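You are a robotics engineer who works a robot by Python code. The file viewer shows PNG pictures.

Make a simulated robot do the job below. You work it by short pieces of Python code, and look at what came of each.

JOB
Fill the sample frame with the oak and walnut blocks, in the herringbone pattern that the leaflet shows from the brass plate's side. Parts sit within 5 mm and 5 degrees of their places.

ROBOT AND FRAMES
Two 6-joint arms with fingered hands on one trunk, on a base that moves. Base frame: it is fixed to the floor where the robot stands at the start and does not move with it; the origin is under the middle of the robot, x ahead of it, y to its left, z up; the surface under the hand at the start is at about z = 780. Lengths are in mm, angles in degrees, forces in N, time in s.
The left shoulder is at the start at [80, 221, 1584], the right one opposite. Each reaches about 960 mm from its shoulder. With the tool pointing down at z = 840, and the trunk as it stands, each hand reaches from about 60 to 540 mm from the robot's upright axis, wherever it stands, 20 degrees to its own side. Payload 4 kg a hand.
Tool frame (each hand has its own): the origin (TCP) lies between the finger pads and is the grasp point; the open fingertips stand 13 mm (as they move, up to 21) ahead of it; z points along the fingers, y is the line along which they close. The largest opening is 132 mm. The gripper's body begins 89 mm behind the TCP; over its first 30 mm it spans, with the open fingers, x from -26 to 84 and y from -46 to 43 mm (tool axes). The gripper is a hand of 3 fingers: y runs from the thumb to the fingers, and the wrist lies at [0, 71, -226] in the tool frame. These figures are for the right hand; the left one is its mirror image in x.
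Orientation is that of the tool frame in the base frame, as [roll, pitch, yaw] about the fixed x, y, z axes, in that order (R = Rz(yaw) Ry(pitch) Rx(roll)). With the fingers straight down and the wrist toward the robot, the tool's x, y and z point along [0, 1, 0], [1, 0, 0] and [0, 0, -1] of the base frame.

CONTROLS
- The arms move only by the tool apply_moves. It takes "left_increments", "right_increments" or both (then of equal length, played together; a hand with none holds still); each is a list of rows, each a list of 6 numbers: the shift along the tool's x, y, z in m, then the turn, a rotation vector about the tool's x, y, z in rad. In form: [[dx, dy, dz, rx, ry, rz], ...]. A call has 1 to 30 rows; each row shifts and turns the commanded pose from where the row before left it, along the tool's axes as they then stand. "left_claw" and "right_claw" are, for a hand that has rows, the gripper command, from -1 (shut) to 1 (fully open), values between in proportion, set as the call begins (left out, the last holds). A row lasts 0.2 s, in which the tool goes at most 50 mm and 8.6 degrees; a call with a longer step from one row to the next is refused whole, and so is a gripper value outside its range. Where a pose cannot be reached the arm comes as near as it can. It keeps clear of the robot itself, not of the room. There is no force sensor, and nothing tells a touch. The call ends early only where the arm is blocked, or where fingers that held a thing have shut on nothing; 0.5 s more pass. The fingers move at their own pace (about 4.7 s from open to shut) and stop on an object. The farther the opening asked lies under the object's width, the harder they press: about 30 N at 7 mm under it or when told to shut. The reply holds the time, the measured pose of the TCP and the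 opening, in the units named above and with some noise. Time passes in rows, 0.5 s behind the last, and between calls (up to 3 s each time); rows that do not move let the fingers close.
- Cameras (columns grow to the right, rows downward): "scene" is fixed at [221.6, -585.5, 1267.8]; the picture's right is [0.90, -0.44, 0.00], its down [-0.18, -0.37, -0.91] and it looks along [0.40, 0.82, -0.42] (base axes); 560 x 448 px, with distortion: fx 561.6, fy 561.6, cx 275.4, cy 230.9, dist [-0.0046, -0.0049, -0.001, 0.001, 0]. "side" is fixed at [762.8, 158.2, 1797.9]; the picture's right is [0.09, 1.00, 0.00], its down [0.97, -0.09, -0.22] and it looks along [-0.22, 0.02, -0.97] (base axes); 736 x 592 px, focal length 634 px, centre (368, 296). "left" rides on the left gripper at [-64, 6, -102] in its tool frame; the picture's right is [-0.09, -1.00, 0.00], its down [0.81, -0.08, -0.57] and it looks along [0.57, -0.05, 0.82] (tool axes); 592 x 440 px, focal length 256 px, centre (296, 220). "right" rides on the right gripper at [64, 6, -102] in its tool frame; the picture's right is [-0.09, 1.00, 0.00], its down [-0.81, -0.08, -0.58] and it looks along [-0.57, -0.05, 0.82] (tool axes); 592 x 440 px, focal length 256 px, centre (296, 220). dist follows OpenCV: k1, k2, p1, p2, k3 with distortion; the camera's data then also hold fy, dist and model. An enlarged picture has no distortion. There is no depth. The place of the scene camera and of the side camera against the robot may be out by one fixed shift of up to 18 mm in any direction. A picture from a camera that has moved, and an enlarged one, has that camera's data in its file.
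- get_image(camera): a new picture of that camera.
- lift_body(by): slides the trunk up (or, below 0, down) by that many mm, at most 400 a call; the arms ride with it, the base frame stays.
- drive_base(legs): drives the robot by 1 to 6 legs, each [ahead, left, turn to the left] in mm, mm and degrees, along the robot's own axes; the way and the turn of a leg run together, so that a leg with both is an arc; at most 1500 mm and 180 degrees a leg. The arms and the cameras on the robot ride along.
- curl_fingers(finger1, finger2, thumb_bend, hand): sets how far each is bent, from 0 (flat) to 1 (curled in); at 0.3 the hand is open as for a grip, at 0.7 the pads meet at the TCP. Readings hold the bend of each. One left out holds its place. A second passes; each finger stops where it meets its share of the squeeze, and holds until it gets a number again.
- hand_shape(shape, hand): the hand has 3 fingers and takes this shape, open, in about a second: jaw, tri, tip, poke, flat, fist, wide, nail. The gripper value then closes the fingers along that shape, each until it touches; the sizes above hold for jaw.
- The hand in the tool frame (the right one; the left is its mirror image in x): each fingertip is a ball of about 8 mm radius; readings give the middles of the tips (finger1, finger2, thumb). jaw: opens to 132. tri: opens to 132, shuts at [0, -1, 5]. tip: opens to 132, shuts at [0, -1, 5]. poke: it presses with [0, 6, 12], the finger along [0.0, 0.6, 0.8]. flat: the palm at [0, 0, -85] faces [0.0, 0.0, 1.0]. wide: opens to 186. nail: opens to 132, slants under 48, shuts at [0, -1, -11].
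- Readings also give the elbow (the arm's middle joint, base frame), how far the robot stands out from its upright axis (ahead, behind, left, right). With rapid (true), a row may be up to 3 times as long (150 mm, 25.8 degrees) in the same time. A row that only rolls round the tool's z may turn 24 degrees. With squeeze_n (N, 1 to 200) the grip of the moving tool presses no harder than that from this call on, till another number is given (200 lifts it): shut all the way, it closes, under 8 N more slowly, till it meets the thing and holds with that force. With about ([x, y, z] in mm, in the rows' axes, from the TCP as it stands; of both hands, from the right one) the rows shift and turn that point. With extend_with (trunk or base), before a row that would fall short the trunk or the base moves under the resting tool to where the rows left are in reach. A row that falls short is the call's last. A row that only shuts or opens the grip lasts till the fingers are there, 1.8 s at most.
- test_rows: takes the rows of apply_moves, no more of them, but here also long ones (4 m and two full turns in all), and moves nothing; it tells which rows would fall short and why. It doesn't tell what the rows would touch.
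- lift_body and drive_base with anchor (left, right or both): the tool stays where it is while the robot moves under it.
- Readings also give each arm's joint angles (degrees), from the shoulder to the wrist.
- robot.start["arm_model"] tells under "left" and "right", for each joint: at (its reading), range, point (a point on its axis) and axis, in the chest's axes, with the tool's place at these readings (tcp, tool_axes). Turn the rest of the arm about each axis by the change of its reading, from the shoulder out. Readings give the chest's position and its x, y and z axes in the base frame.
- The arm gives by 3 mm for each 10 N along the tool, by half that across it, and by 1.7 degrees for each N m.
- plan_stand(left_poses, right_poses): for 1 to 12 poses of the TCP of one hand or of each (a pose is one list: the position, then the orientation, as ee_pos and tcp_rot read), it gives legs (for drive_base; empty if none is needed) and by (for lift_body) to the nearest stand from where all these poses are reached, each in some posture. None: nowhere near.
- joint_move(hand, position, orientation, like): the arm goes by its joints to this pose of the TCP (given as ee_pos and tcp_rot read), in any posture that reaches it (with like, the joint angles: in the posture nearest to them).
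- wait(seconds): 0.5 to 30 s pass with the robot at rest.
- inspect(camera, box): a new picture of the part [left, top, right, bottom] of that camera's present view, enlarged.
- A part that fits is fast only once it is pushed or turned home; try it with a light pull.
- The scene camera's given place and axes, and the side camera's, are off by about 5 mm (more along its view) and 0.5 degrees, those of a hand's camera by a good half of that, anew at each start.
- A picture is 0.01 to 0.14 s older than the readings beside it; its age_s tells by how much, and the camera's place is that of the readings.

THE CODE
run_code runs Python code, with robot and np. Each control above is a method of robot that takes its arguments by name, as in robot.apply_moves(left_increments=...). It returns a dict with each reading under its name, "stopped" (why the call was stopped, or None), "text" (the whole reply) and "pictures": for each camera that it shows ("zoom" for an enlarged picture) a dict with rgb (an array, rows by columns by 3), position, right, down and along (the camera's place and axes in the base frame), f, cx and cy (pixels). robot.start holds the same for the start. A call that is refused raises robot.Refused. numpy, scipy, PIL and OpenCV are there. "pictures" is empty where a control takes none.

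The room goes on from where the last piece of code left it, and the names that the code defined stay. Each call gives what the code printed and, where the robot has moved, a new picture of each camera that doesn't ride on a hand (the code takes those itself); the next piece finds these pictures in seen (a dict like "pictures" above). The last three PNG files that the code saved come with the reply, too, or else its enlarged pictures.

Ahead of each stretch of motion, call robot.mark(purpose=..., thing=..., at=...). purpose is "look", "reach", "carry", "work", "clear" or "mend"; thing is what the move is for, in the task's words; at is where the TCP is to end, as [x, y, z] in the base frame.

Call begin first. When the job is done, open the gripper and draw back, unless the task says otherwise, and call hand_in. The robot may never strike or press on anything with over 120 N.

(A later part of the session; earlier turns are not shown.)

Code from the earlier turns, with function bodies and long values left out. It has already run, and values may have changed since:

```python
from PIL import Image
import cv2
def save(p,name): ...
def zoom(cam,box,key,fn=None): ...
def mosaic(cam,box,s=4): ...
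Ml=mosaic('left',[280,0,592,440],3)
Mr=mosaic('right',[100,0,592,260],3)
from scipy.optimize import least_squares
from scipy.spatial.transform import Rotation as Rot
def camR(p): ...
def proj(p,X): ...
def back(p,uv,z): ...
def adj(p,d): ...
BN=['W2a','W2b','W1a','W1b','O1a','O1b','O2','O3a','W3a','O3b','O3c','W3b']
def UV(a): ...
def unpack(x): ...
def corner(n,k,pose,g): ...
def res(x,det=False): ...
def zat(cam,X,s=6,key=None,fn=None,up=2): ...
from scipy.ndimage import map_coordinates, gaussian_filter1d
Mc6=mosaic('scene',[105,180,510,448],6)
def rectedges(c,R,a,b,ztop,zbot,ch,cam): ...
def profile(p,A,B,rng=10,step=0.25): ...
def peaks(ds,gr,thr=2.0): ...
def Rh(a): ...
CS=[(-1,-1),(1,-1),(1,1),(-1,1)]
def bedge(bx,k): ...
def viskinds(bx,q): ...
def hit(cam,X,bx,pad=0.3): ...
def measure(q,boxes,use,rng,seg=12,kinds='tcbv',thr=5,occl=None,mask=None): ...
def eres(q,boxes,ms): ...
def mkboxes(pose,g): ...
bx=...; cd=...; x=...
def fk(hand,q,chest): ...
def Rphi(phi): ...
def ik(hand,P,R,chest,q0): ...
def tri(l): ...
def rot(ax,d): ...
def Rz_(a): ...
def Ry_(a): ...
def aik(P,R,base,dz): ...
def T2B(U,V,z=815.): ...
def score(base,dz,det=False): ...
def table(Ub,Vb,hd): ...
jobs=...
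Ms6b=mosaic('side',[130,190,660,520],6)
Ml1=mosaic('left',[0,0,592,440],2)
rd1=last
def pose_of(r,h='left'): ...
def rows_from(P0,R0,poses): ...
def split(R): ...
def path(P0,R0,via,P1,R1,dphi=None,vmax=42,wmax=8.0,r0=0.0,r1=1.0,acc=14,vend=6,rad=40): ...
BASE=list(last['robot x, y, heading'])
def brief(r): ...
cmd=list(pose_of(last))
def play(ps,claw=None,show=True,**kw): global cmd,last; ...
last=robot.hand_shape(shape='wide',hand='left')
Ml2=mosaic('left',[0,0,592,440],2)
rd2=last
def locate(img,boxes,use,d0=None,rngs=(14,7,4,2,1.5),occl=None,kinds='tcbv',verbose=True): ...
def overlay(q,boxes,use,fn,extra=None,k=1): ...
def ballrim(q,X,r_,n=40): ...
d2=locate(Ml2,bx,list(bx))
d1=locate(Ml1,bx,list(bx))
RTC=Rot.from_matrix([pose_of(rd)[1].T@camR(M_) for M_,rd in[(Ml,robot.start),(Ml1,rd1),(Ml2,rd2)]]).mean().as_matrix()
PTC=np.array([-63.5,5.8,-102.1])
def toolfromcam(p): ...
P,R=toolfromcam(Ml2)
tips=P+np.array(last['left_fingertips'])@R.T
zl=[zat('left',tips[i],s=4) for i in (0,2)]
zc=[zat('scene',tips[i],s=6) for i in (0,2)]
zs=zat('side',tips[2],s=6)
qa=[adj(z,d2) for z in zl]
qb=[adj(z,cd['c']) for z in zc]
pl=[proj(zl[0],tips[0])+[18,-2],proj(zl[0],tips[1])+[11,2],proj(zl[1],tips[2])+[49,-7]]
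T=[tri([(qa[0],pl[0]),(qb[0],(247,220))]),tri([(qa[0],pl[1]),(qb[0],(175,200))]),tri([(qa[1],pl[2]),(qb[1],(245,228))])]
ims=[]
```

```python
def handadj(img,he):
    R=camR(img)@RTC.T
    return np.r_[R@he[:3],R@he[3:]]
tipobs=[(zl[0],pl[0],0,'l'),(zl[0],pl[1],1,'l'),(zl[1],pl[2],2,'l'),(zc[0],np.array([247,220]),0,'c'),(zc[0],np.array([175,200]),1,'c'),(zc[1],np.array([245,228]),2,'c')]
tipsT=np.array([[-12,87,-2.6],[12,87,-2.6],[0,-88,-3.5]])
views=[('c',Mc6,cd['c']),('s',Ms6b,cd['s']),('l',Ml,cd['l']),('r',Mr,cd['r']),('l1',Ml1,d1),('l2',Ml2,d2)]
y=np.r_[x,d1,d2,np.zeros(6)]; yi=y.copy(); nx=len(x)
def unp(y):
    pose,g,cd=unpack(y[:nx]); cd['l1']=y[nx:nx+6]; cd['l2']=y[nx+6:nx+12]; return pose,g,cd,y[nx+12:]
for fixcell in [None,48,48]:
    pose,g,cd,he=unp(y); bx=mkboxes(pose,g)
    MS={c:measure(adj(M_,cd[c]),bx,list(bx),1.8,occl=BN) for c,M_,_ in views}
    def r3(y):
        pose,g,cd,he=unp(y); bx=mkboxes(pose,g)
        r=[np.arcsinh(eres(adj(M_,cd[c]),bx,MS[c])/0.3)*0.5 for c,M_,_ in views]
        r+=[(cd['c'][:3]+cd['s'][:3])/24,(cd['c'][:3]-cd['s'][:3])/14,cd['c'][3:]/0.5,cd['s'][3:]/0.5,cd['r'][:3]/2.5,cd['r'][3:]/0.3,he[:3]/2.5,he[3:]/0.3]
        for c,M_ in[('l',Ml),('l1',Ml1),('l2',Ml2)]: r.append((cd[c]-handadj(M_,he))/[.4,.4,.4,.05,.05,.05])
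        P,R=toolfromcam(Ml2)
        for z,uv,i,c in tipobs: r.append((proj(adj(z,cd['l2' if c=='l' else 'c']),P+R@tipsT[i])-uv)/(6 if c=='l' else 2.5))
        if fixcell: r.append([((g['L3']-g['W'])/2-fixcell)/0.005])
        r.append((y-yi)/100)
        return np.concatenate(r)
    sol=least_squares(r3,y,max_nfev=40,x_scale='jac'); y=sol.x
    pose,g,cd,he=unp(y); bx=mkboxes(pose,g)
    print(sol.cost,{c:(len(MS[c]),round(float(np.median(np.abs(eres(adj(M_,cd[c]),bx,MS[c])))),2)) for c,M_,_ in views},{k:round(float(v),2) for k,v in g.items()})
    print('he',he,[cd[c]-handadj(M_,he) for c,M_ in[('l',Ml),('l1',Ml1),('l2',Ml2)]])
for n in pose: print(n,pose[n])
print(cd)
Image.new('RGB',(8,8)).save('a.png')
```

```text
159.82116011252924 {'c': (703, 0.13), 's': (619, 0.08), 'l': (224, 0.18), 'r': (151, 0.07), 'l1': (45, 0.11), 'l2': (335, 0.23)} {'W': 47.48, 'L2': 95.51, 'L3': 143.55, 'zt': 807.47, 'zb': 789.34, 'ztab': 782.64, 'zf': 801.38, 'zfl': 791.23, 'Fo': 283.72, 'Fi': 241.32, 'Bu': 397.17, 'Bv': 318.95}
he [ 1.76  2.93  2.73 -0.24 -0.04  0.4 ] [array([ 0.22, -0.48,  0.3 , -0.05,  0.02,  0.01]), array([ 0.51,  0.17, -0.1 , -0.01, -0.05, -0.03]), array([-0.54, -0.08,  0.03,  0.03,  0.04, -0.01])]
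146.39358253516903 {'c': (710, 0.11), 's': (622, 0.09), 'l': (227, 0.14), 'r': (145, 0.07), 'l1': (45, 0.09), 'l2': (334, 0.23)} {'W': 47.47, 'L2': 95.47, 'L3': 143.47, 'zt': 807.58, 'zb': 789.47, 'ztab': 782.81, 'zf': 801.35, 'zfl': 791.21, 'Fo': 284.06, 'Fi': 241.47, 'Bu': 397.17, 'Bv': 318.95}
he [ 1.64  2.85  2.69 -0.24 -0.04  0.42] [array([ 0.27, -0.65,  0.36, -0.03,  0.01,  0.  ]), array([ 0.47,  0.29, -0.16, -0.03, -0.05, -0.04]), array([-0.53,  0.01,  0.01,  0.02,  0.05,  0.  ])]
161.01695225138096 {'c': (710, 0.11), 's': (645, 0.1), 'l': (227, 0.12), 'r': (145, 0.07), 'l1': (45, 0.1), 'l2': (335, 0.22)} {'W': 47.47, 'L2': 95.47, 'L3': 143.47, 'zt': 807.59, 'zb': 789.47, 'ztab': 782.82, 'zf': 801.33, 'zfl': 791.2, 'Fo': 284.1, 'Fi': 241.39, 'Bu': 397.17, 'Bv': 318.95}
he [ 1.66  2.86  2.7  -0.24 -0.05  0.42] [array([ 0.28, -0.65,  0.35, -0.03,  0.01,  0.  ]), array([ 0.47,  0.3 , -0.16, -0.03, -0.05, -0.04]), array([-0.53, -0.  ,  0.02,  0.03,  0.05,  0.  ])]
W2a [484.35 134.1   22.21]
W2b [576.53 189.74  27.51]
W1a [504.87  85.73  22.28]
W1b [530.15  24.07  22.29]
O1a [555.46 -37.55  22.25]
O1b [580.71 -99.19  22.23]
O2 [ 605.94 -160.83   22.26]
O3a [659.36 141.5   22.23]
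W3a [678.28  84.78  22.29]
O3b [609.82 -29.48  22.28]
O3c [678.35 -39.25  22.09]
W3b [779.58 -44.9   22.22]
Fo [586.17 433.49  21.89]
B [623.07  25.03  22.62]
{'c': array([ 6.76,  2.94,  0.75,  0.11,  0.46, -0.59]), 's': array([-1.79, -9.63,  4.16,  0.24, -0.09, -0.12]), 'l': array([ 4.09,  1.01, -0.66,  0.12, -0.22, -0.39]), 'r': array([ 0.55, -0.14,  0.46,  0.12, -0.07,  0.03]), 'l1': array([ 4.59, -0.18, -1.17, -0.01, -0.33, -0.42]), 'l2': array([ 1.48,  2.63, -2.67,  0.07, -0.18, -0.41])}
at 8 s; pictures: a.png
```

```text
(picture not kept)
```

```python
import copy
BX=copy.deepcopy(bx); CD={'scene':cd['c'].copy(),'side':cd['s'].copy()}; HE=he.copy(); ZT=807.6
def claw(gap,full=132): return gap/(full/2)-1
def go(P1,R1,via=(),gap=None,full=132,sq=None,show=True,**kw):
    ps=path(cmd[0],cmd[1],list(via),np.array(P1,float),R1,**kw); a={}
    if sq: a['squeeze_n']=sq
    return play(ps,None if gap is None else claw(gap,full),show=show,**a)
def mark(p,t,at): robot.mark(purpose=p,thing=t,at=[round(float(v),1) for v in at])
def head(b): return np.degrees(np.arctan2(b['R'][1,1],b['R'][0,1]))
b=BX['W3a']; G=b['c']-3.5*b['R'][:,0]+0.3*b['R'][:,1]; G[2]=ZT-4.5+1.5
mark('reach','long walnut block',G)
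go(G,Rphi(head(b)),via=[G+[0,0,25]],gap=153,full=186,vmax=20,acc=8,vend=4,r1=0.6)
Ml3=mosaic('left',[0,0,592,440],2); save(Ml3,'a.png')
P,R=toolfromcam(Ml3); print(P-cmd[0],split(R))
d3=locate(Ml3,BX,list(BX),handadj(Ml3,HE)); print(d3-handadj(Ml3,HE))
zat('scene',G+[0,0,5],s=3,fn='b.png');
```

```text
t 9.2 stop None P [676.5  87.7 805.6] phi 22.40 tilt [-0.1  0.1 -0. ] gap 151.0 tips [[-12.7, 83.9, -1.2], [12.1, 83.8, -1.3], [0.7, -86.0, -2.3]] q [27.9, 22.8, 0.0, 33.9, 15.4, -93.6, 20.4] chest z 1584.4
  err [-0.73 -0.43  1.  ] [ 0.13 -0.05  0.11]
[-1.99  0.13  0.55] (np.float64(22.41744680121203), array([-0.,  0.,  0.]))
locate 214 med 0.18 [ 3.16  2.88 -2.97  0.06 -0.23 -0.41]
[ 1.15  0.25 -0.28  0.01  0.    0.  ]
at 9 s; pictures: scene, side, a.png, b.png
```

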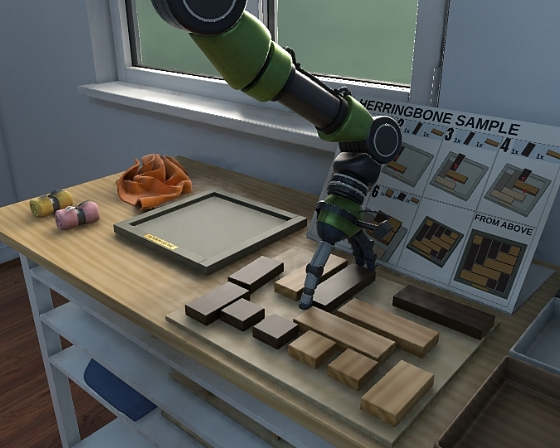

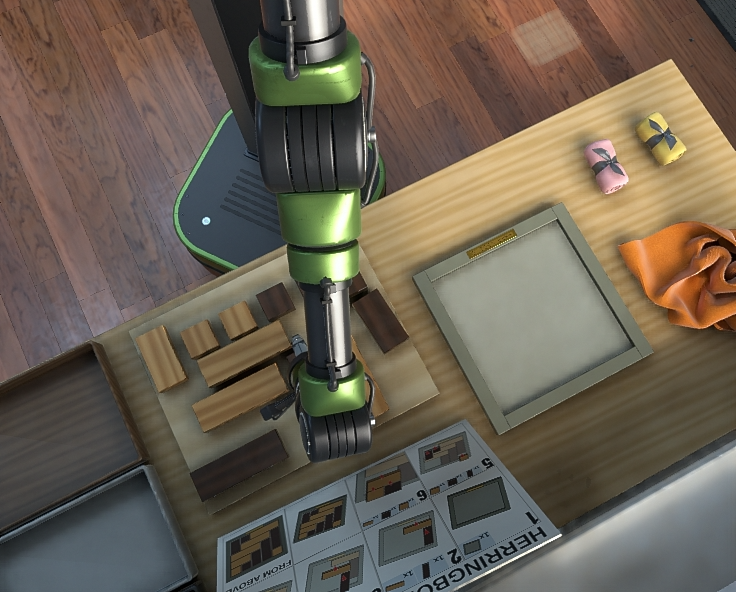

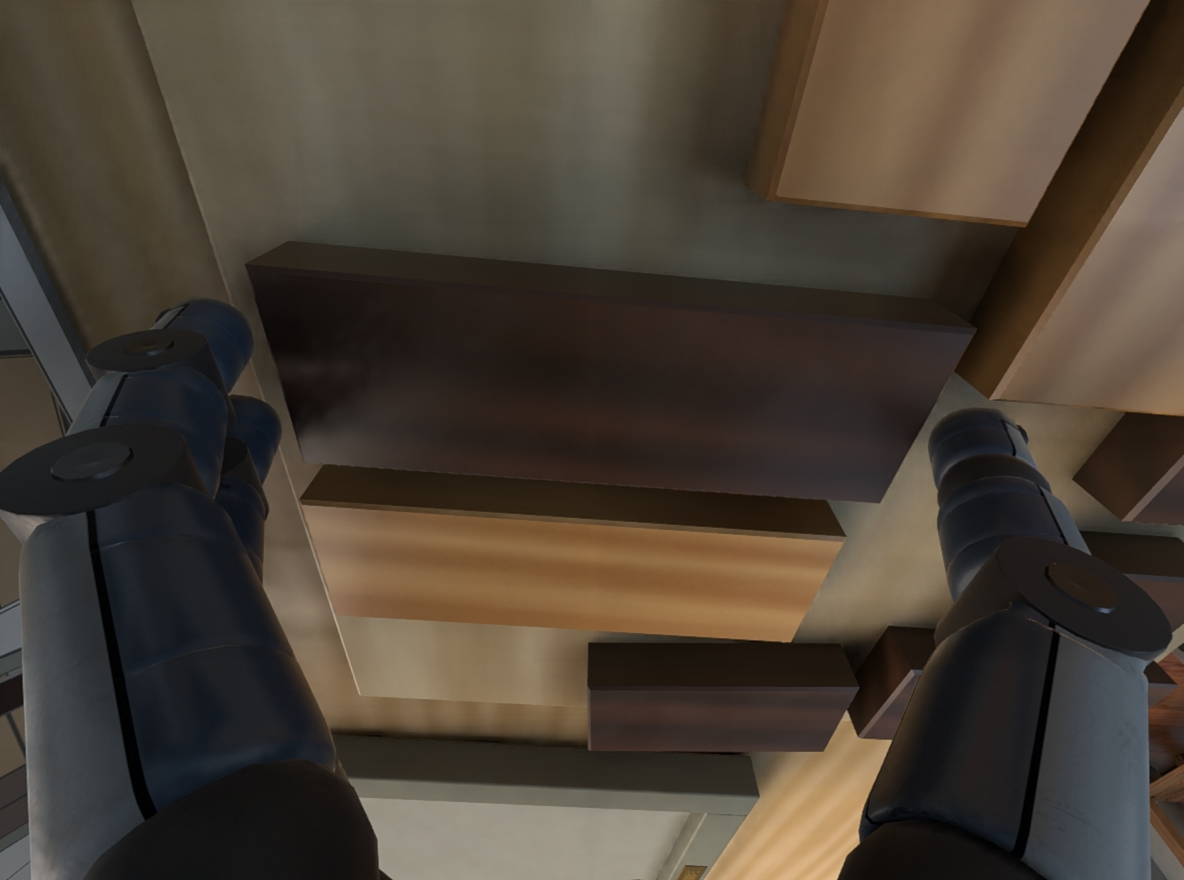

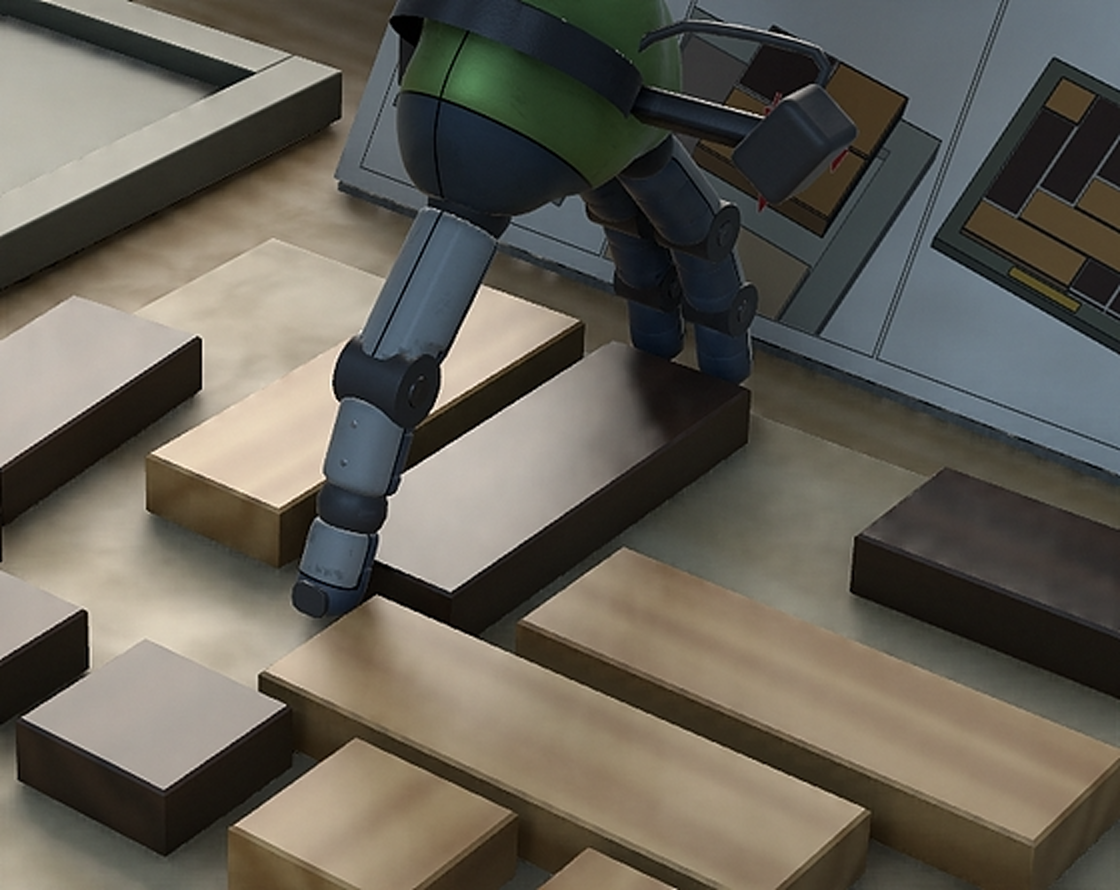

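```python
def still(n=1): return [(cmd[0].copy(),cmd[1].copy())]*n
def truetool(q):
    # tool pose from a located hand camera
    Rc=Rot.from_rotvec(np.radians(HE[3:])).as_matrix()@RTC
    R=camR(q)@Rc.T; return q['position']-R@(PTC+HE[:3]),R
play([(cmd[0]+[0.3,0,-0.8],cmd[1])]*1+[(cmd[0]+[0.3,0,-0.8],cmd[1])]*3,claw=-1,squeeze_n=14)
Ml4=mosaic('left',[0,0,592,440],2); save(Ml4,'a.png')
others=[n for n in BX if n!='W3a']
d4=locate(Ml4,BX,others,handadj(Ml4,HE)); P,R=truetool(adj(Ml4,d4)); print(P-cmd[0],split(R)[0],np.degrees(split(R)[1]))
def moved(b,d):
    o=dict(b); o['c']=b['c']+d[:3]; o['R']=Rot.from_rotvec(np.radians(d[3:])).as_matrix()@b['R']; return o
def fitbox(views,boxes,n,free=(0,1,2,3,4,5),rngs=(10,6,3,2,1.5),kinds='tcbv',verbose=True,prior=(4,4,4,3,3,3)):
    b0=boxes[n]; d=np.zeros(6); free=list(free); B=dict(boxes); occl=[o for o in boxes if o in BN]
    for rng in rngs:
        B[n]=moved(b0,d); ms=[measure(q,B,[n],rng,seg=7,occl=occl,thr=7 if rng>5 else 4,kinds=kinds) for q in views]
        def f(v):
            dd=np.zeros(6); dd[free]=v; B2={n:moved(b0,dd)}
            return np.concatenate([eres(q,B2,m)/max(0.35,rng/4) for q,m in zip(views,ms)]+[dd/prior])
        d[free]=least_squares(f,d[free],loss='cauchy').x
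    B[n]=moved(b0,d)
    if verbose:
        o=[]
        for q,m in zip(views,ms):
            e=eres(q,B,m); o.append(' '.join(f"{k}:{sum(mm[1]==k for mm in m)}/{np.median([v for v,mm in zip(e,m) if mm[1]==k]):.1f}" for k in sorted(set(mm[1] for mm in m))))
        print('fit',n,d,' | '.join(o))
    return B[n]
zc_=adj(zat('scene',G,s=6,fn='b.png'),CD['scene'])
bb=fitbox([adj(Ml4,d4),zc_],BX,'W3a')
```

```text
t 10.8 stop None P [678.1  88.3 803.1] phi 22.40 tilt [-0.2  0.1 -0. ] gap 144.1 tips [[-11.6, 78.5, 2.7], [12.4, 78.0, 2.7], [0.5, -79.9, 1.2]] q [27.9, 23.2, 0.0, 33.1, 15.4, -93.2, 20.4] chest z 1584.4
  err [ 0.57  0.17 -0.7 ] [ 0.17 -0.15  0.11]
locate 183 med 0.18 [ 2.61  3.36 -2.61 -0.   -0.21 -0.4 ]
[-0.21  0.16  0.9 ] 22.441865794256927 [-0.13  0.12  0.  ]
fit W3a [-0.13 -0.19  0.11  0.01  0.03 -0.  ] b1:19/0.0 c0:4/1.2 c1:9/-0.2 c3:19/-0.1 t1:5/-0.1 v1:1/0.0 v2:1/-0.1 | b1:17/0.1 c0:3/-0.1 c1:16/0.0 t0:4/-0.1 t1:18/0.1 t2:5/0.2 t3:15/0.0 v0:1/0.0 v2:1/0.2
at 11 s; pictures: scene, side, a.png, b.png
```

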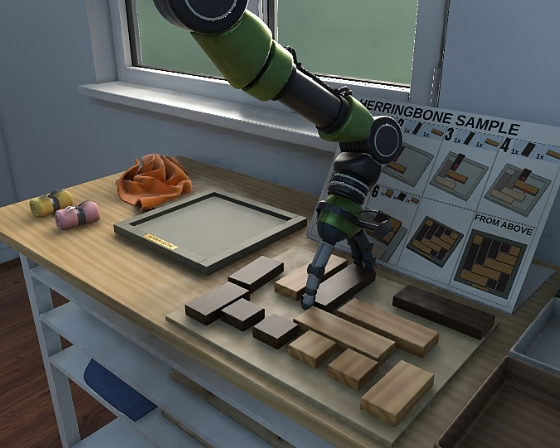

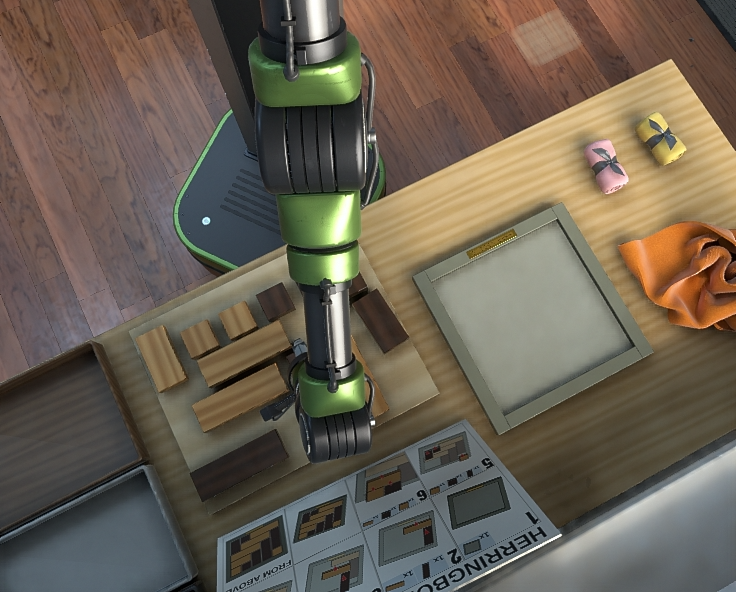

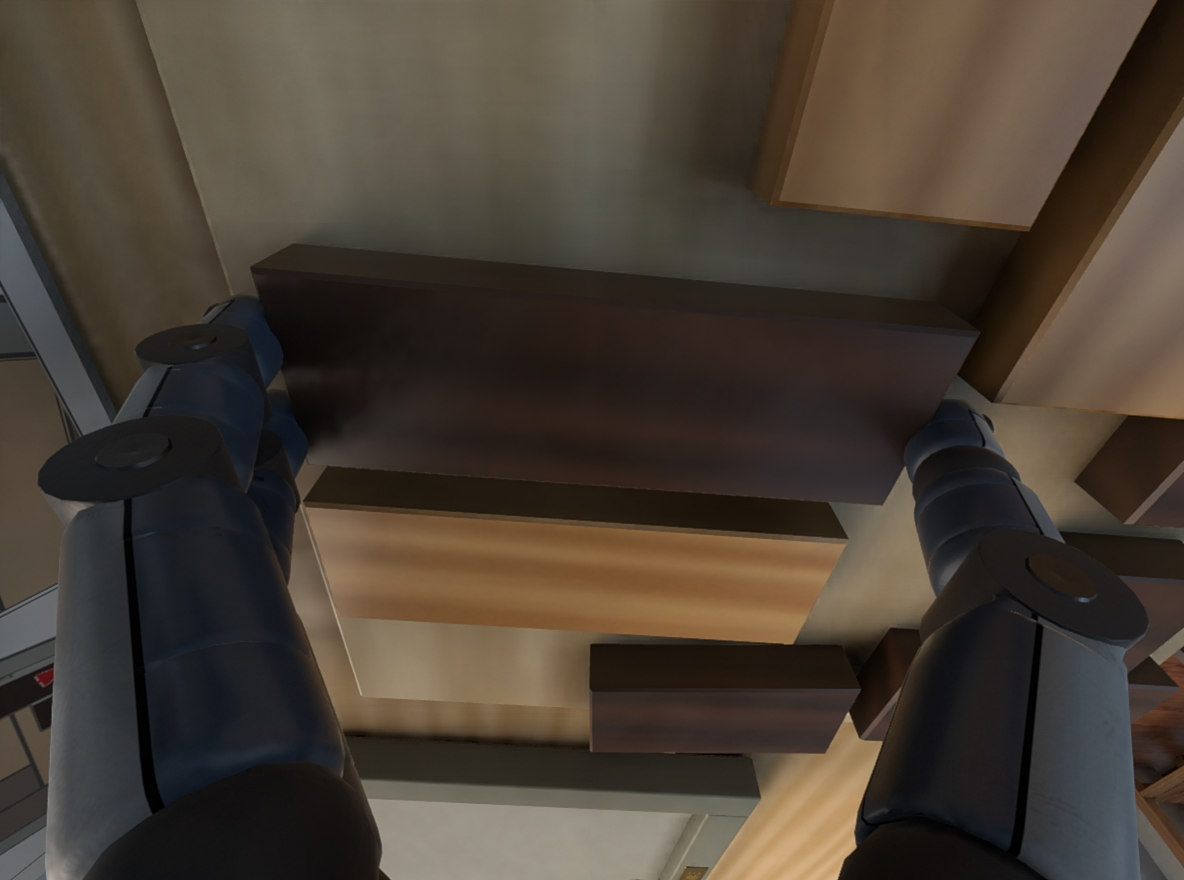

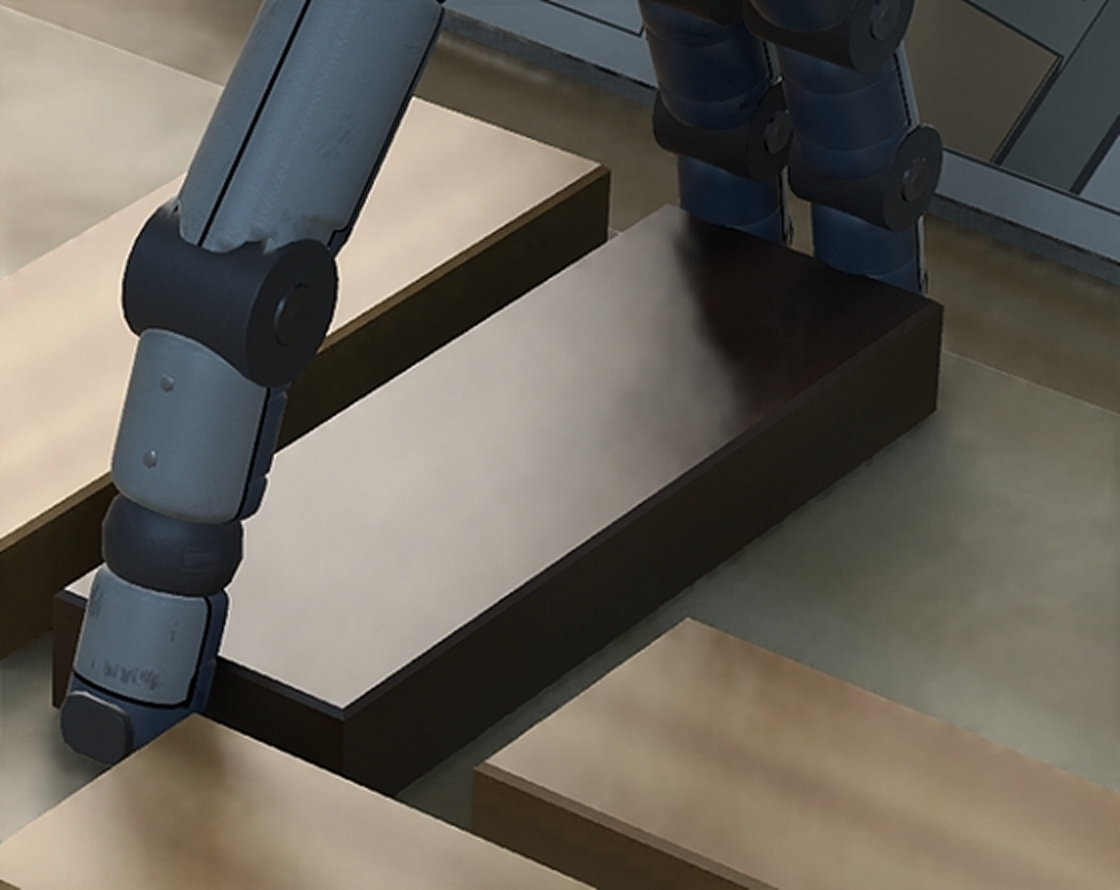

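```python
BX['W3a']=bb
def FP(u,v,z=0.):
    f=BX['Fi']; return f['c']+f['R']@np.array([u-f['a']/2,v-f['b']/2,z])
def inF(X):
    f=BX['Fi']; return (np.asarray(X)-f['c'])@f['R']+[f['a']/2,f['b']/2,0]
def inhand(n,P,R): return R.T@(BX[n]['c']-P),R.T@BX[n]['R']
def toolfor(rel,c,Rb):
    R=Rb@rel[1].T; return c-R@rel[0],R
def report(n):
    b=BX[n]; C=inF([b['c']+b['R']@[s[0]*b['a']/2,s[1]*b['b']/2,0] for s in CS]); c=C.mean(0)
    o=sorted(range(4),key=lambda i:np.arctan2(C[i,1]-c[1],C[i,0]-c[0]))
    print(n,'centre',c,'yaw %.2f'%((head(b)-head(BX['Fi'])+45)%90-45),'corners FL,FR,BR,BL',C[o].round(2).tolist())
def check(ps):
    dz=last['chest position'][2]-1584
    print('rows',len(ps),'margins',[round(float(aik(p_,r_,BASE,dz)[1])) for p_,r_ in ps])
    sub=ps if len(ps)<=30 else ps[::-2][::-1]
    print(robot.test_rows(left_increments=rows_from(cmd[0],cmd[1],sub))['text'])
rel=inhand('W3a',P,R)
Pt,Rt=toolfor(rel,FP(0.6+23.75,48.8+71.75,14),BX['Fi']['R'])
ps=path(cmd[0],cmd[1],[cmd[0]+[0,0,45],Pt+[0,0,30]],Pt,Rt,rad=25,acc=10,vend=5)
check(ps)
for dz in [-20,-30,-40,-50,-60]: print(dz,[round(float(aik(p_,r_,BASE,dz)[1])) for p_,r_ in [cmd]+ps+[(Pt-[0,0,14],Rt)]])
```

```text
rows 17 margins [4, 9, 10, 8, 6, 5, 5, 5, 6, 7, 10, 8, 3, -16, -22, -25, -26]
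left hand would fall short: row 15, 16, 17 (row 15: the arm is stretched; short by 23.0 mm and 0.0 degrees; the last pose is in reach with the trunk moved by -50.0 mm; with extend_with the robot looks for a place from which the rows are in reach)
left fingertips at the last pose, as now bent (base frame): [[626.0, 544.0, 818.0], [617.0, 567.0, 818.0], [475.0, 496.0, 820.0]]
-20 [9, 10, 11, 6, 3, 2, 1, 0, 1, 1, 3, 5, 8, 9, 4, -17, -20, -21, -25]
-30 [11, 12, 9, 4, 1, 0, -1, -2, -1, -1, 1, 3, 5, 9, 7, -2, -18, -19, -22]
-40 [11, 10, 7, 2, -1, -2, -3, -4, -3, -3, -1, 1, 3, 6, 9, 3, -16, -17, -20]
-50 [9, 8, 5, 0, -2, -4, -5, -5, -5, -5, -3, -1, 1, 4, 8, 6, 1, -2, -18]
-60 [6, 5, 3, -2, -4, -6, -7, -7, -7, -6, -5, -3, -1, 2, 5, 8, 4, 3, -15]
at 11 s; pictures: scene, side
```

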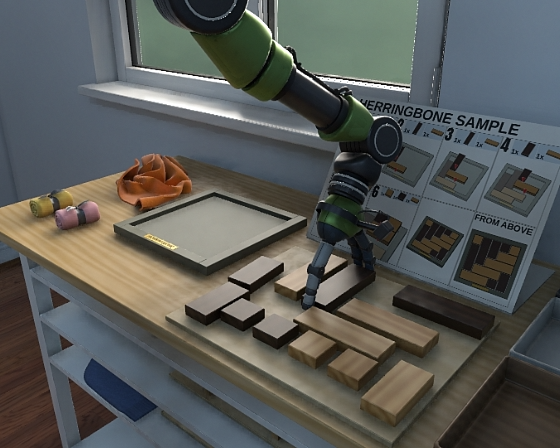

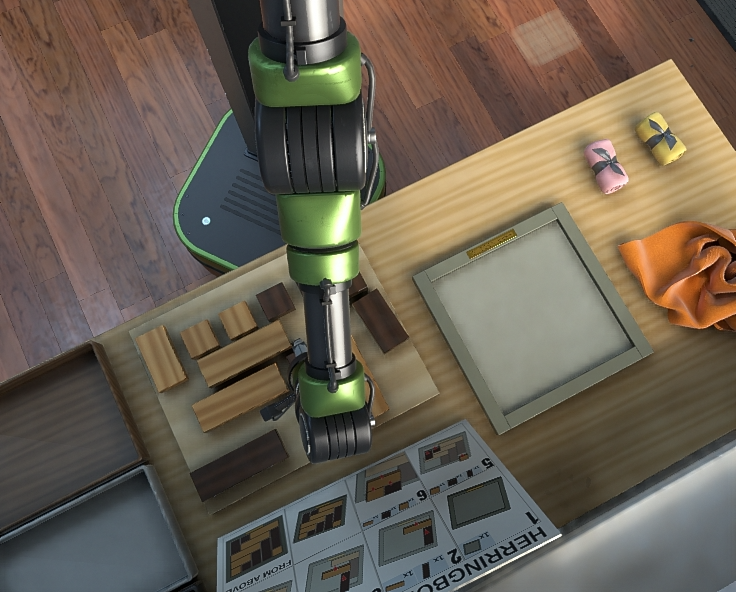

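```python
for dz in [-50,-70]:
    print(dz)
    for n,al in jobs.items():
        print(n,[[(ph,[round(float(aik(T2B(U-2,V+4,z),Rphi(ph),BASE,dz)[1])) for z in (816,850)]) for U,V,ph in a] for a in al])
print([aik(Pt-[0,0,14],Rt,BASE,dz) for dz in (-65,-70,-75)],aik(Pt+[0,0,30],Rt,BASE,-70))
```

```text
-50
B [[(22.5, [6, -1]), (22.5, [-2, 9])], [(22.5, [6, -1]), (202.5, [14, 14])]]
A [[(112.5, [31, 35]), (112.5, [9, 5])]]
C [[(22.5, [9, 3]), (202.5, [30, 26])]]
D [[(-157.5, [9, 15]), (-67.5, [10, 16])]]
E [[(112.5, [31, 35]), (202.5, [13, 11])]]
F [[(-62, [18, 13]), (-67.5, [14, 19])], [(117, [33, 32]), (112.5, [3, 11])]]
G [[(22.5, [1, -5]), (202.5, [19, 17])], [(112.5, [34, 32]), (112.5, [19, 14])]]
H [[(22.5, [6, 1]), (202.5, [25, 25])]]
I [[(22.5, [15, 9]), (-67.5, [2, 11])]]
K [[(112.5, [37, 38]), (112.5, [3, 11])], [(22.5, [3, -3]), (202.5, [19, 16])]]
L [[(112.5, [34, 37]), (202.5, [9, 7])]]
J [[(22.5, [15, 14]), (112.5, [15, 20])], [(112.5, [26, 30]), (202.5, [16, 14])]]
-70
B [[(22.5, [2, -4]), (22.5, [6, 4])], [(22.5, [2, -4]), (202.5, [14, 14])]]
A [[(112.5, [33, 37]), (112.5, [8, 2])]]
C [[(22.5, [5, -1]), (202.5, [28, 25])]]
D [[(-157.5, [13, 18]), (-67.5, [14, 18])]]
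E [[(112.5, [33, 36]), (202.5, [12, 10])]]
F [[(-62, [15, 10]), (-67.5, [17, 22])], [(117, [33, 29]), (112.5, [9, 15])]]
G [[(22.5, [-3, -8]), (202.5, [18, 15])], [(112.5, [33, 31]), (112.5, [16, 11])]]
H [[(22.5, [3, -2]), (202.5, [25, 25])]]
I [[(22.5, [11, 6]), (-67.5, [8, 14])]]
K [[(112.5, [38, 37]), (112.5, [8, 14])], [(22.5, [0, -6]), (202.5, [18, 15])]]
L [[(112.5, [36, 39]), (202.5, [8, 6])]]
J [[(22.5, [17, 11]), (112.5, [18, 18])], [(112.5, [29, 30]), (202.5, [15, 13])]]
[(array([ 83.1 ,  36.86,   0.  ,  21.57, -19.37, -94.  , -25.92]), np.float64(-1.2654975504115038)), (array([ 83.1 ,  34.7 ,   0.  ,  26.7 , -19.46, -96.81, -26.92]), np.float64(1.2997685809375072)), (array([ 83.1 ,  33.22,   0.  ,  30.43, -19.57, -98.93, -27.67]), np.float64(3.166867691916579))] (array([  83.1 ,   27.36,    0.  ,   47.83,  -20.58, -109.77,  -31.76]), np.float64(5.23212750011065))
at 11 s; pictures: none, as the robot has not moved
```

```python
E_=Pt+[0,0,73]; mid=cmd[0]*0.45+Pt*0.55; mid[2]=857
ps=path(cmd[0],cmd[1],[cmd[0]+[0,0,45],mid],E_,Rt,rad=25,acc=10,vend=5)
print([round(float(aik(p_,r_,BASE,0)[1])) for p_,r_ in ps])
mark('carry','long walnut block',Pt-[0,0,14])
play(ps)
assert last['left_finger_gap']>138
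last=robot.lift_body(by=-70); brief(last); cmd[0]=cmd[0]-[0,0,70]
def handview(n=None,fn='a.png',use=None,s=2):
    M_=mosaic('left',[0,0,592,440],s)
    use=use or [k for k in BX if k!=n]
    P,R=toolfromcam(M_); B=dict(BX)
    if n: B[n]=dict(BX[n],c=P+R@rel[0],R=R@rel[1])
    d=locate(M_,B,use,handadj(M_,HE),rngs=(10,6,3,2,1.5)); q=adj(M_,d); P,R=truetool(q)
    print('true-cmd',P-cmd[0],np.degrees(Rot.from_matrix(R@cmd[1].T).as_rotvec()))
    if fn: save(M_,fn)
    return q,P,R
q,P,R=handview('W3a')
BX['W3a'].update(c=P+R@rel[0],R=R@rel[1])
zc_=adj(zat('scene',BX['W3a']['c'],s=6,fn='b.png'),CD['scene']); zs_=adj(zat('side',BX['W3a']['c'],s=5,fn='c.png',up=1.5),CD['side'])
for vs in ([q],[zc_,zs_],[q,zc_,zs_]):
    b1=fitbox(vs,BX,'W3a')
BX['W3a']=b1; report('W3a')
```

```text
[5, 8, 11, 7, 6, 4, 4, 4, 4, 4, 5, 5, 7, 9, 9, 7, 7]
t 14.9 stop None P [549.3 526.  893. ] phi 22.00 tilt [-0.3  0.2  0. ] gap 143.5 tips [[-11.6, 78.5, 2.7], [12.4, 78.0, 2.7], [0.5, -79.9, 1.2]] q [83.1, 29.6, 0.0, 40.0, -19.8, -103.9, -29.7] chest z 1583.4
  err [ 0.   -0.55 -0.32] [ 0.15 -0.1  -0.05]
t 16.4 stop None P [548.6 526.6 823.1] phi 22.00 tilt [-0.3  0.2  0. ] gap 143.5 tips [[-11.6, 78.5, 2.7], [12.4, 78.0, 2.7], [0.5, -79.9, 1.2]] q [83.1, 29.8, 0.0, 39.6, -19.8, -103.8, -29.7] chest z 1513.8
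locate 34 med 0.17 [-0.73  1.29 -3.06  0.57 -0.57 -0.7 ]
true-cmd [-1.12  1.04  0.21] [ 0.55 -0.43 -0.24]
fit W3a [ 0.98  0.3  -0.22 -0.16  0.86  0.29] b1:14/0.0 c0:5/0.7 c1:16/-0.0 c3:19/-0.0 t1:3/-0.0 v1:1/0.2
fit W3a [ 1.22  0.63 -0.6  -0.33  0.45  0.33] b0:5/-0.6 b1:19/-0.7 c0:3/0.5 c1:19/-0.0 t0:3/0.2 t1:19/0.0 t2:5/-0.1 t3:18/0.0 v1:1/-0.3 v2:1/-0.5 | b1:9/0.1 c0:4/-0.0 c1:5/0.0 c2:4/0.1 t0:2/-0.1 t1:2/0.2 t2:3/0.4
fit W3a [ 1.32  0.46 -0.48 -0.24  0.43  0.18] b1:14/0.1 c1:16/-0.2 c3:19/-0.0 t1:3/-0.3 v1:1/1.7 | b0:5/-0.2 b1:19/-0.6 c0:3/0.4 c1:19/0.1 t0:3/0.1 t1:19/0.1 t2:5/0.3 t3:18/0.1 v1:1/-0.3 v2:1/0.1 | b1:9/0.7 c0:4/0.0 c1:5/0.5 c2:4/0.2 t0:2/-0.1 t1:2/0.9 t2:3/0.4
W3a centre [ 22.94 121.44  16.69] yaw -0.06 corners FL,FR,BR,BL [[-0.86, 49.73, 16.67], [46.6, 49.68, 16.44], [46.74, 193.15, 16.71], [-0.72, 193.19, 16.95]]
at 16 s; pictures: scene, side, a.png, b.png, c.png
```

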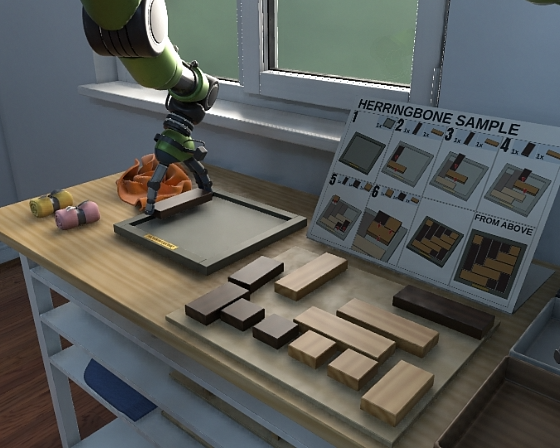

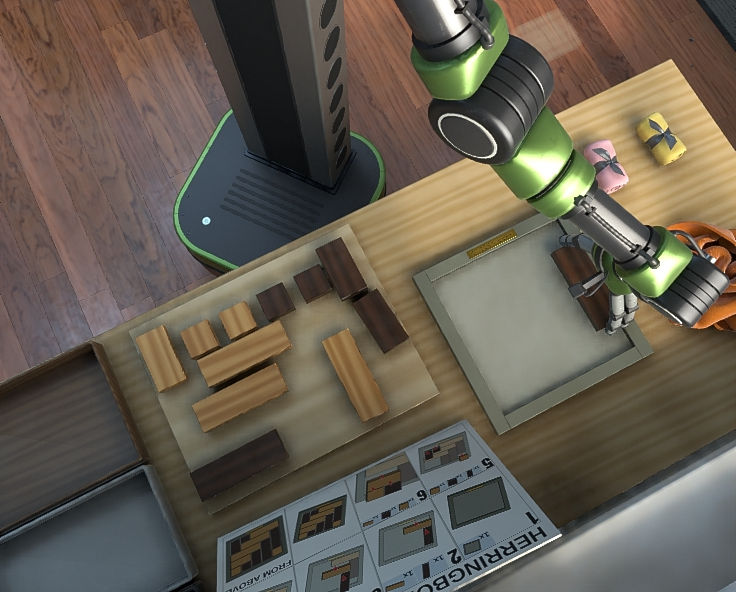

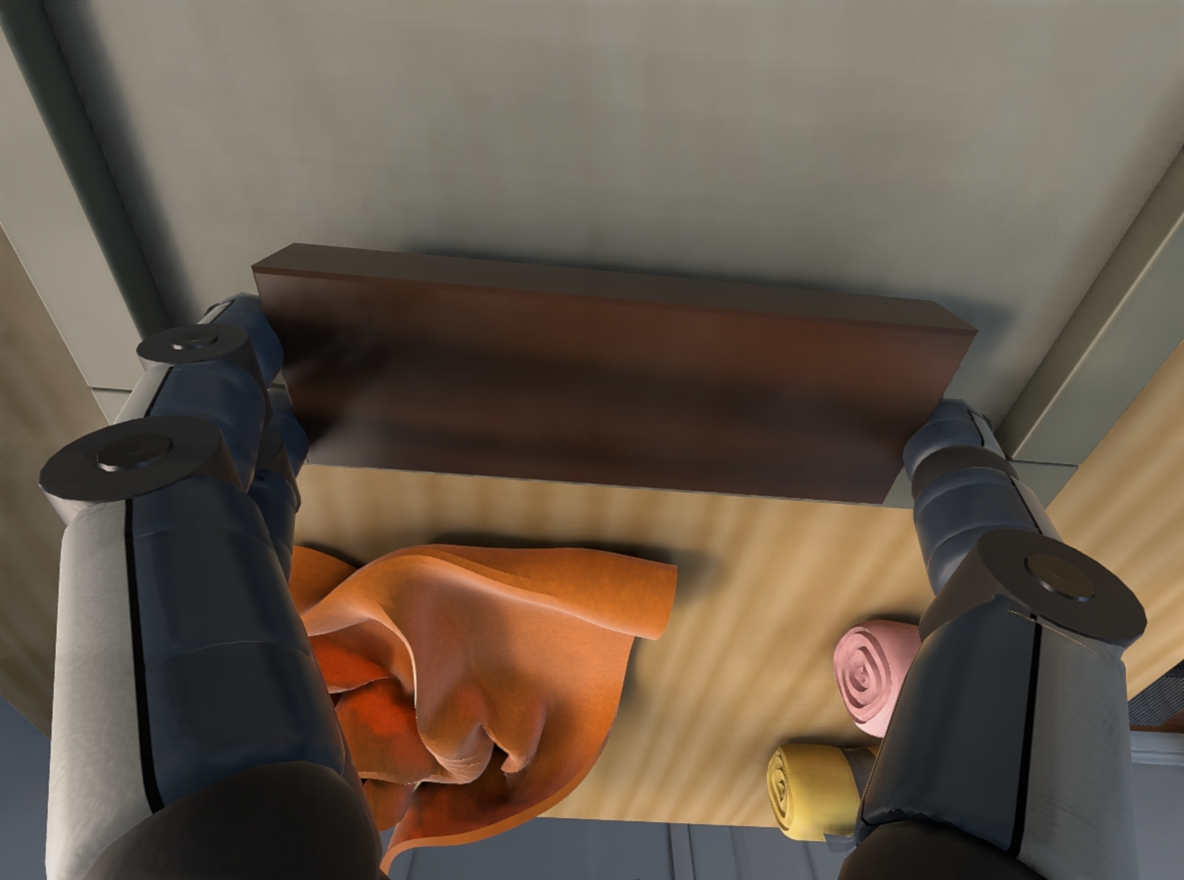

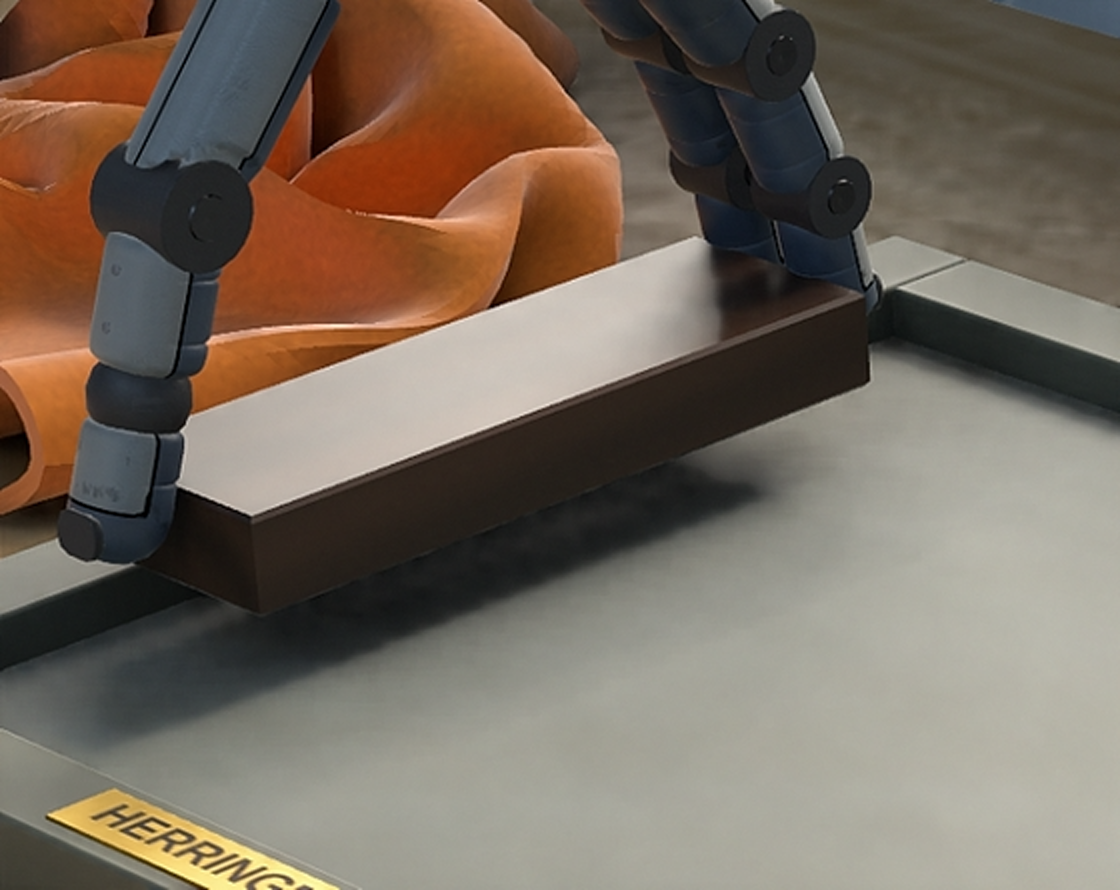

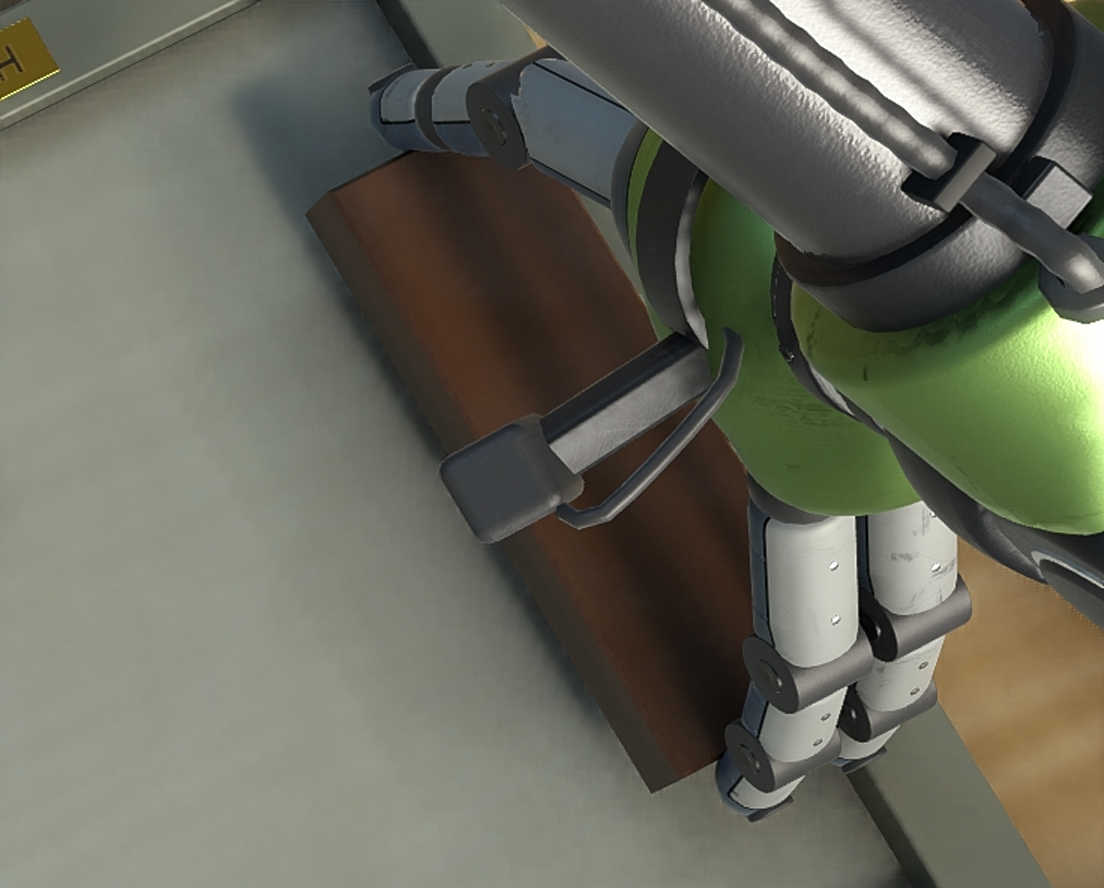

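```python
def prof3(q,A,B,D,rng=4,step=0.04):
    ds=np.arange(-rng,rng+1e-9,step); X=A+(B-A)*np.linspace(0,1,80)[:,None,None]+ds[None,:,None]*D
    U=proj(q,X)-0.5
    v=cv2.remap(q['rgb'],U[...,0].astype(np.float32),U[...,1].astype(np.float32),cv2.INTER_LINEAR).astype(float).mean(0)
    return ds,v
qS=adj(Ms6b,CD['side']); qC=adj(Mc6,CD['scene']); qL=adj(Ml,cd['l']); qL2=adj(Ml2,cd['l2'])
fu,fv=BX['Fi']['R'][:,0],BX['Fi']['R'][:,1]; S=BX['Fi']['a']; hr=BX['Fi']['h']; print(S,hr)
rowsimg=[]
def strip(nm,q,A,B,D):
    ds,v=prof3(q,A,B,D); gr=np.linalg.norm(gaussian_filter1d(v,3,axis=0,order=1),axis=1)/0.04
    print(nm,'min at %.2f'%ds[np.argmin(gaussian_filter1d(v.sum(1),3))],[(round(float(d),2),int(s)) for d,s in peaks(ds,gr,12)])
    im=cv2.resize(np.repeat(v[None],1,0).astype(np.uint8),(804,26)); im=np.ascontiguousarray(im)
    for k in range(9): cv2.line(im,(2+k*100,0),(2+k*100,4 if k!=4 else 9),(255,0,0))
    cv2.putText(im,nm,(5,20),0,0.45,(255,255,0)); rowsimg.append(im)
for cn,q_ in[('S',qS),('C',qC),('L',qL)]:
    for nm,u,v0 in[('seamFL',0,-18),('seamBL',0,S+4),('seamFR',S,-18),('seamBR',S,S+4)]:
        strip(cn+nm,q_,FP(u,v0,hr-0.3),FP(u,v0+14,hr-0.3),fu)
for cn,q_ in[('S',qS),('C',qC),('L2',qL2)]:
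    for v0 in (20,170): strip(f'{cn} leftfloor {v0}',q_,FP(0,v0),FP(0,v0+50),fu); strip(f'{cn} lefttop {v0}',q_,FP(0,v0,hr),FP(0,v0+50,hr),fu)
for u0 in (20,170):
    strip(f'S frontfloor {u0}',qS,FP(u0,0),FP(u0+50,0),fv); strip(f'S backtop {u0}',qS,FP(u0,S,hr),FP(u0+50,S,hr),fv); strip(f'C backfloor {u0}',qC,FP(u0,S),FP(u0+50,S),fv); strip(f'S righttop {u0}',qS,FP(S,u0,hr),FP(S,u0+50,hr),fu)
Image.fromarray(np.vstack(rowsimg)).save('a.png')
```

```text
241.39126875461528 10.130984164026017
SseamFL min at -0.08 [(-0.4, 97), (0.24, 192)]
SseamBL min at -0.12 [(-0.42, 71), (0.17, 145)]
SseamFR min at -0.48 [(-0.81, 108), (-0.19, 172)]
SseamBR min at -0.48 [(-0.81, 89), (-0.2, 139)]
CseamFL min at -0.40 [(-2.3, 14), (-1.04, 85), (0.25, 79)]
CseamBL min at -0.64 [(-1.46, 69), (0.24, 77), (1.82, 15)]
CseamFR min at -0.80 [(-1.41, 146), (-0.23, 206), (0.88, 13)]
CseamBR min at -1.16 [(-1.81, 128), (-0.48, 145), (0.79, 14)]
LseamFL min at -0.16 [(-0.81, 48), (0.39, 66)]
LseamBL min at -0.40 [(-1.17, 20), (0.34, 21)]
LseamFR min at -4.00 []
LseamBR min at -0.56 [(-1.27, 52), (-0.09, 62)]
S leftfloor 20 min at -0.40 [(0.07, 141), (1.26, 15)]
S lefttop 20 min at 4.00 [(0.09, 94)]
S leftfloor 170 min at -0.40 [(0.05, 147), (1.17, 14)]
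S lefttop 170 min at 4.00 [(0.09, 86)]
C leftfloor 20 min at -1.08 [(-0.01, 113)]
C lefttop 20 min at 4.00 [(-0.19, 85)]
C leftfloor 170 min at -1.24 [(-0.11, 113)]
C lefttop 170 min at 4.00 [(-0.43, 94)]
L2 leftfloor 20 min at -4.00 [(-1.25, 40), (-0.91, 41)]
L2 lefttop 20 min at 4.00 [(-0.03, 22), (0.37, 23), (0.79, 23), (1.23, 22), (1.66, 21), (2.05, 20), (2.43, 18)]
L2 leftfloor 170 min at -4.00 [(-0.92, 37)]
L2 lefttop 170 min at 4.00 [(0.12, 21)]
S frontfloor 20 min at 0.16 [(-2.65, 184), (-1.97, 192), (-0.87, 14), (-0.05, 197), (0.36, 133), (1.43, 21), (2.46, 14)]
S backtop 20 min at -1.60 [(-1.16, 155), (-0.57, 105), (0.01, 114)]
C backfloor 20 min at 0.84 [(-3.74, 17), (-0.19, 27)]
S righttop 20 min at 0.08 [(-0.21, 50), (0.23, 18)]
S frontfloor 170 min at 0.24 [(-2.61, 167), (-1.92, 172), (-0.85, 13), (-0.0, 169), (0.43, 110), (1.53, 23)]
S backtop 170 min at -1.64 [(-1.21, 158), (-0.61, 103), (-0.02, 108)]
C backfloor 170 min at 0.96 [(-0.09, 16)]
S righttop 170 min at 0.00 [(-0.26, 57), (0.18, 29)]
at 16 s; pictures: a.png
```

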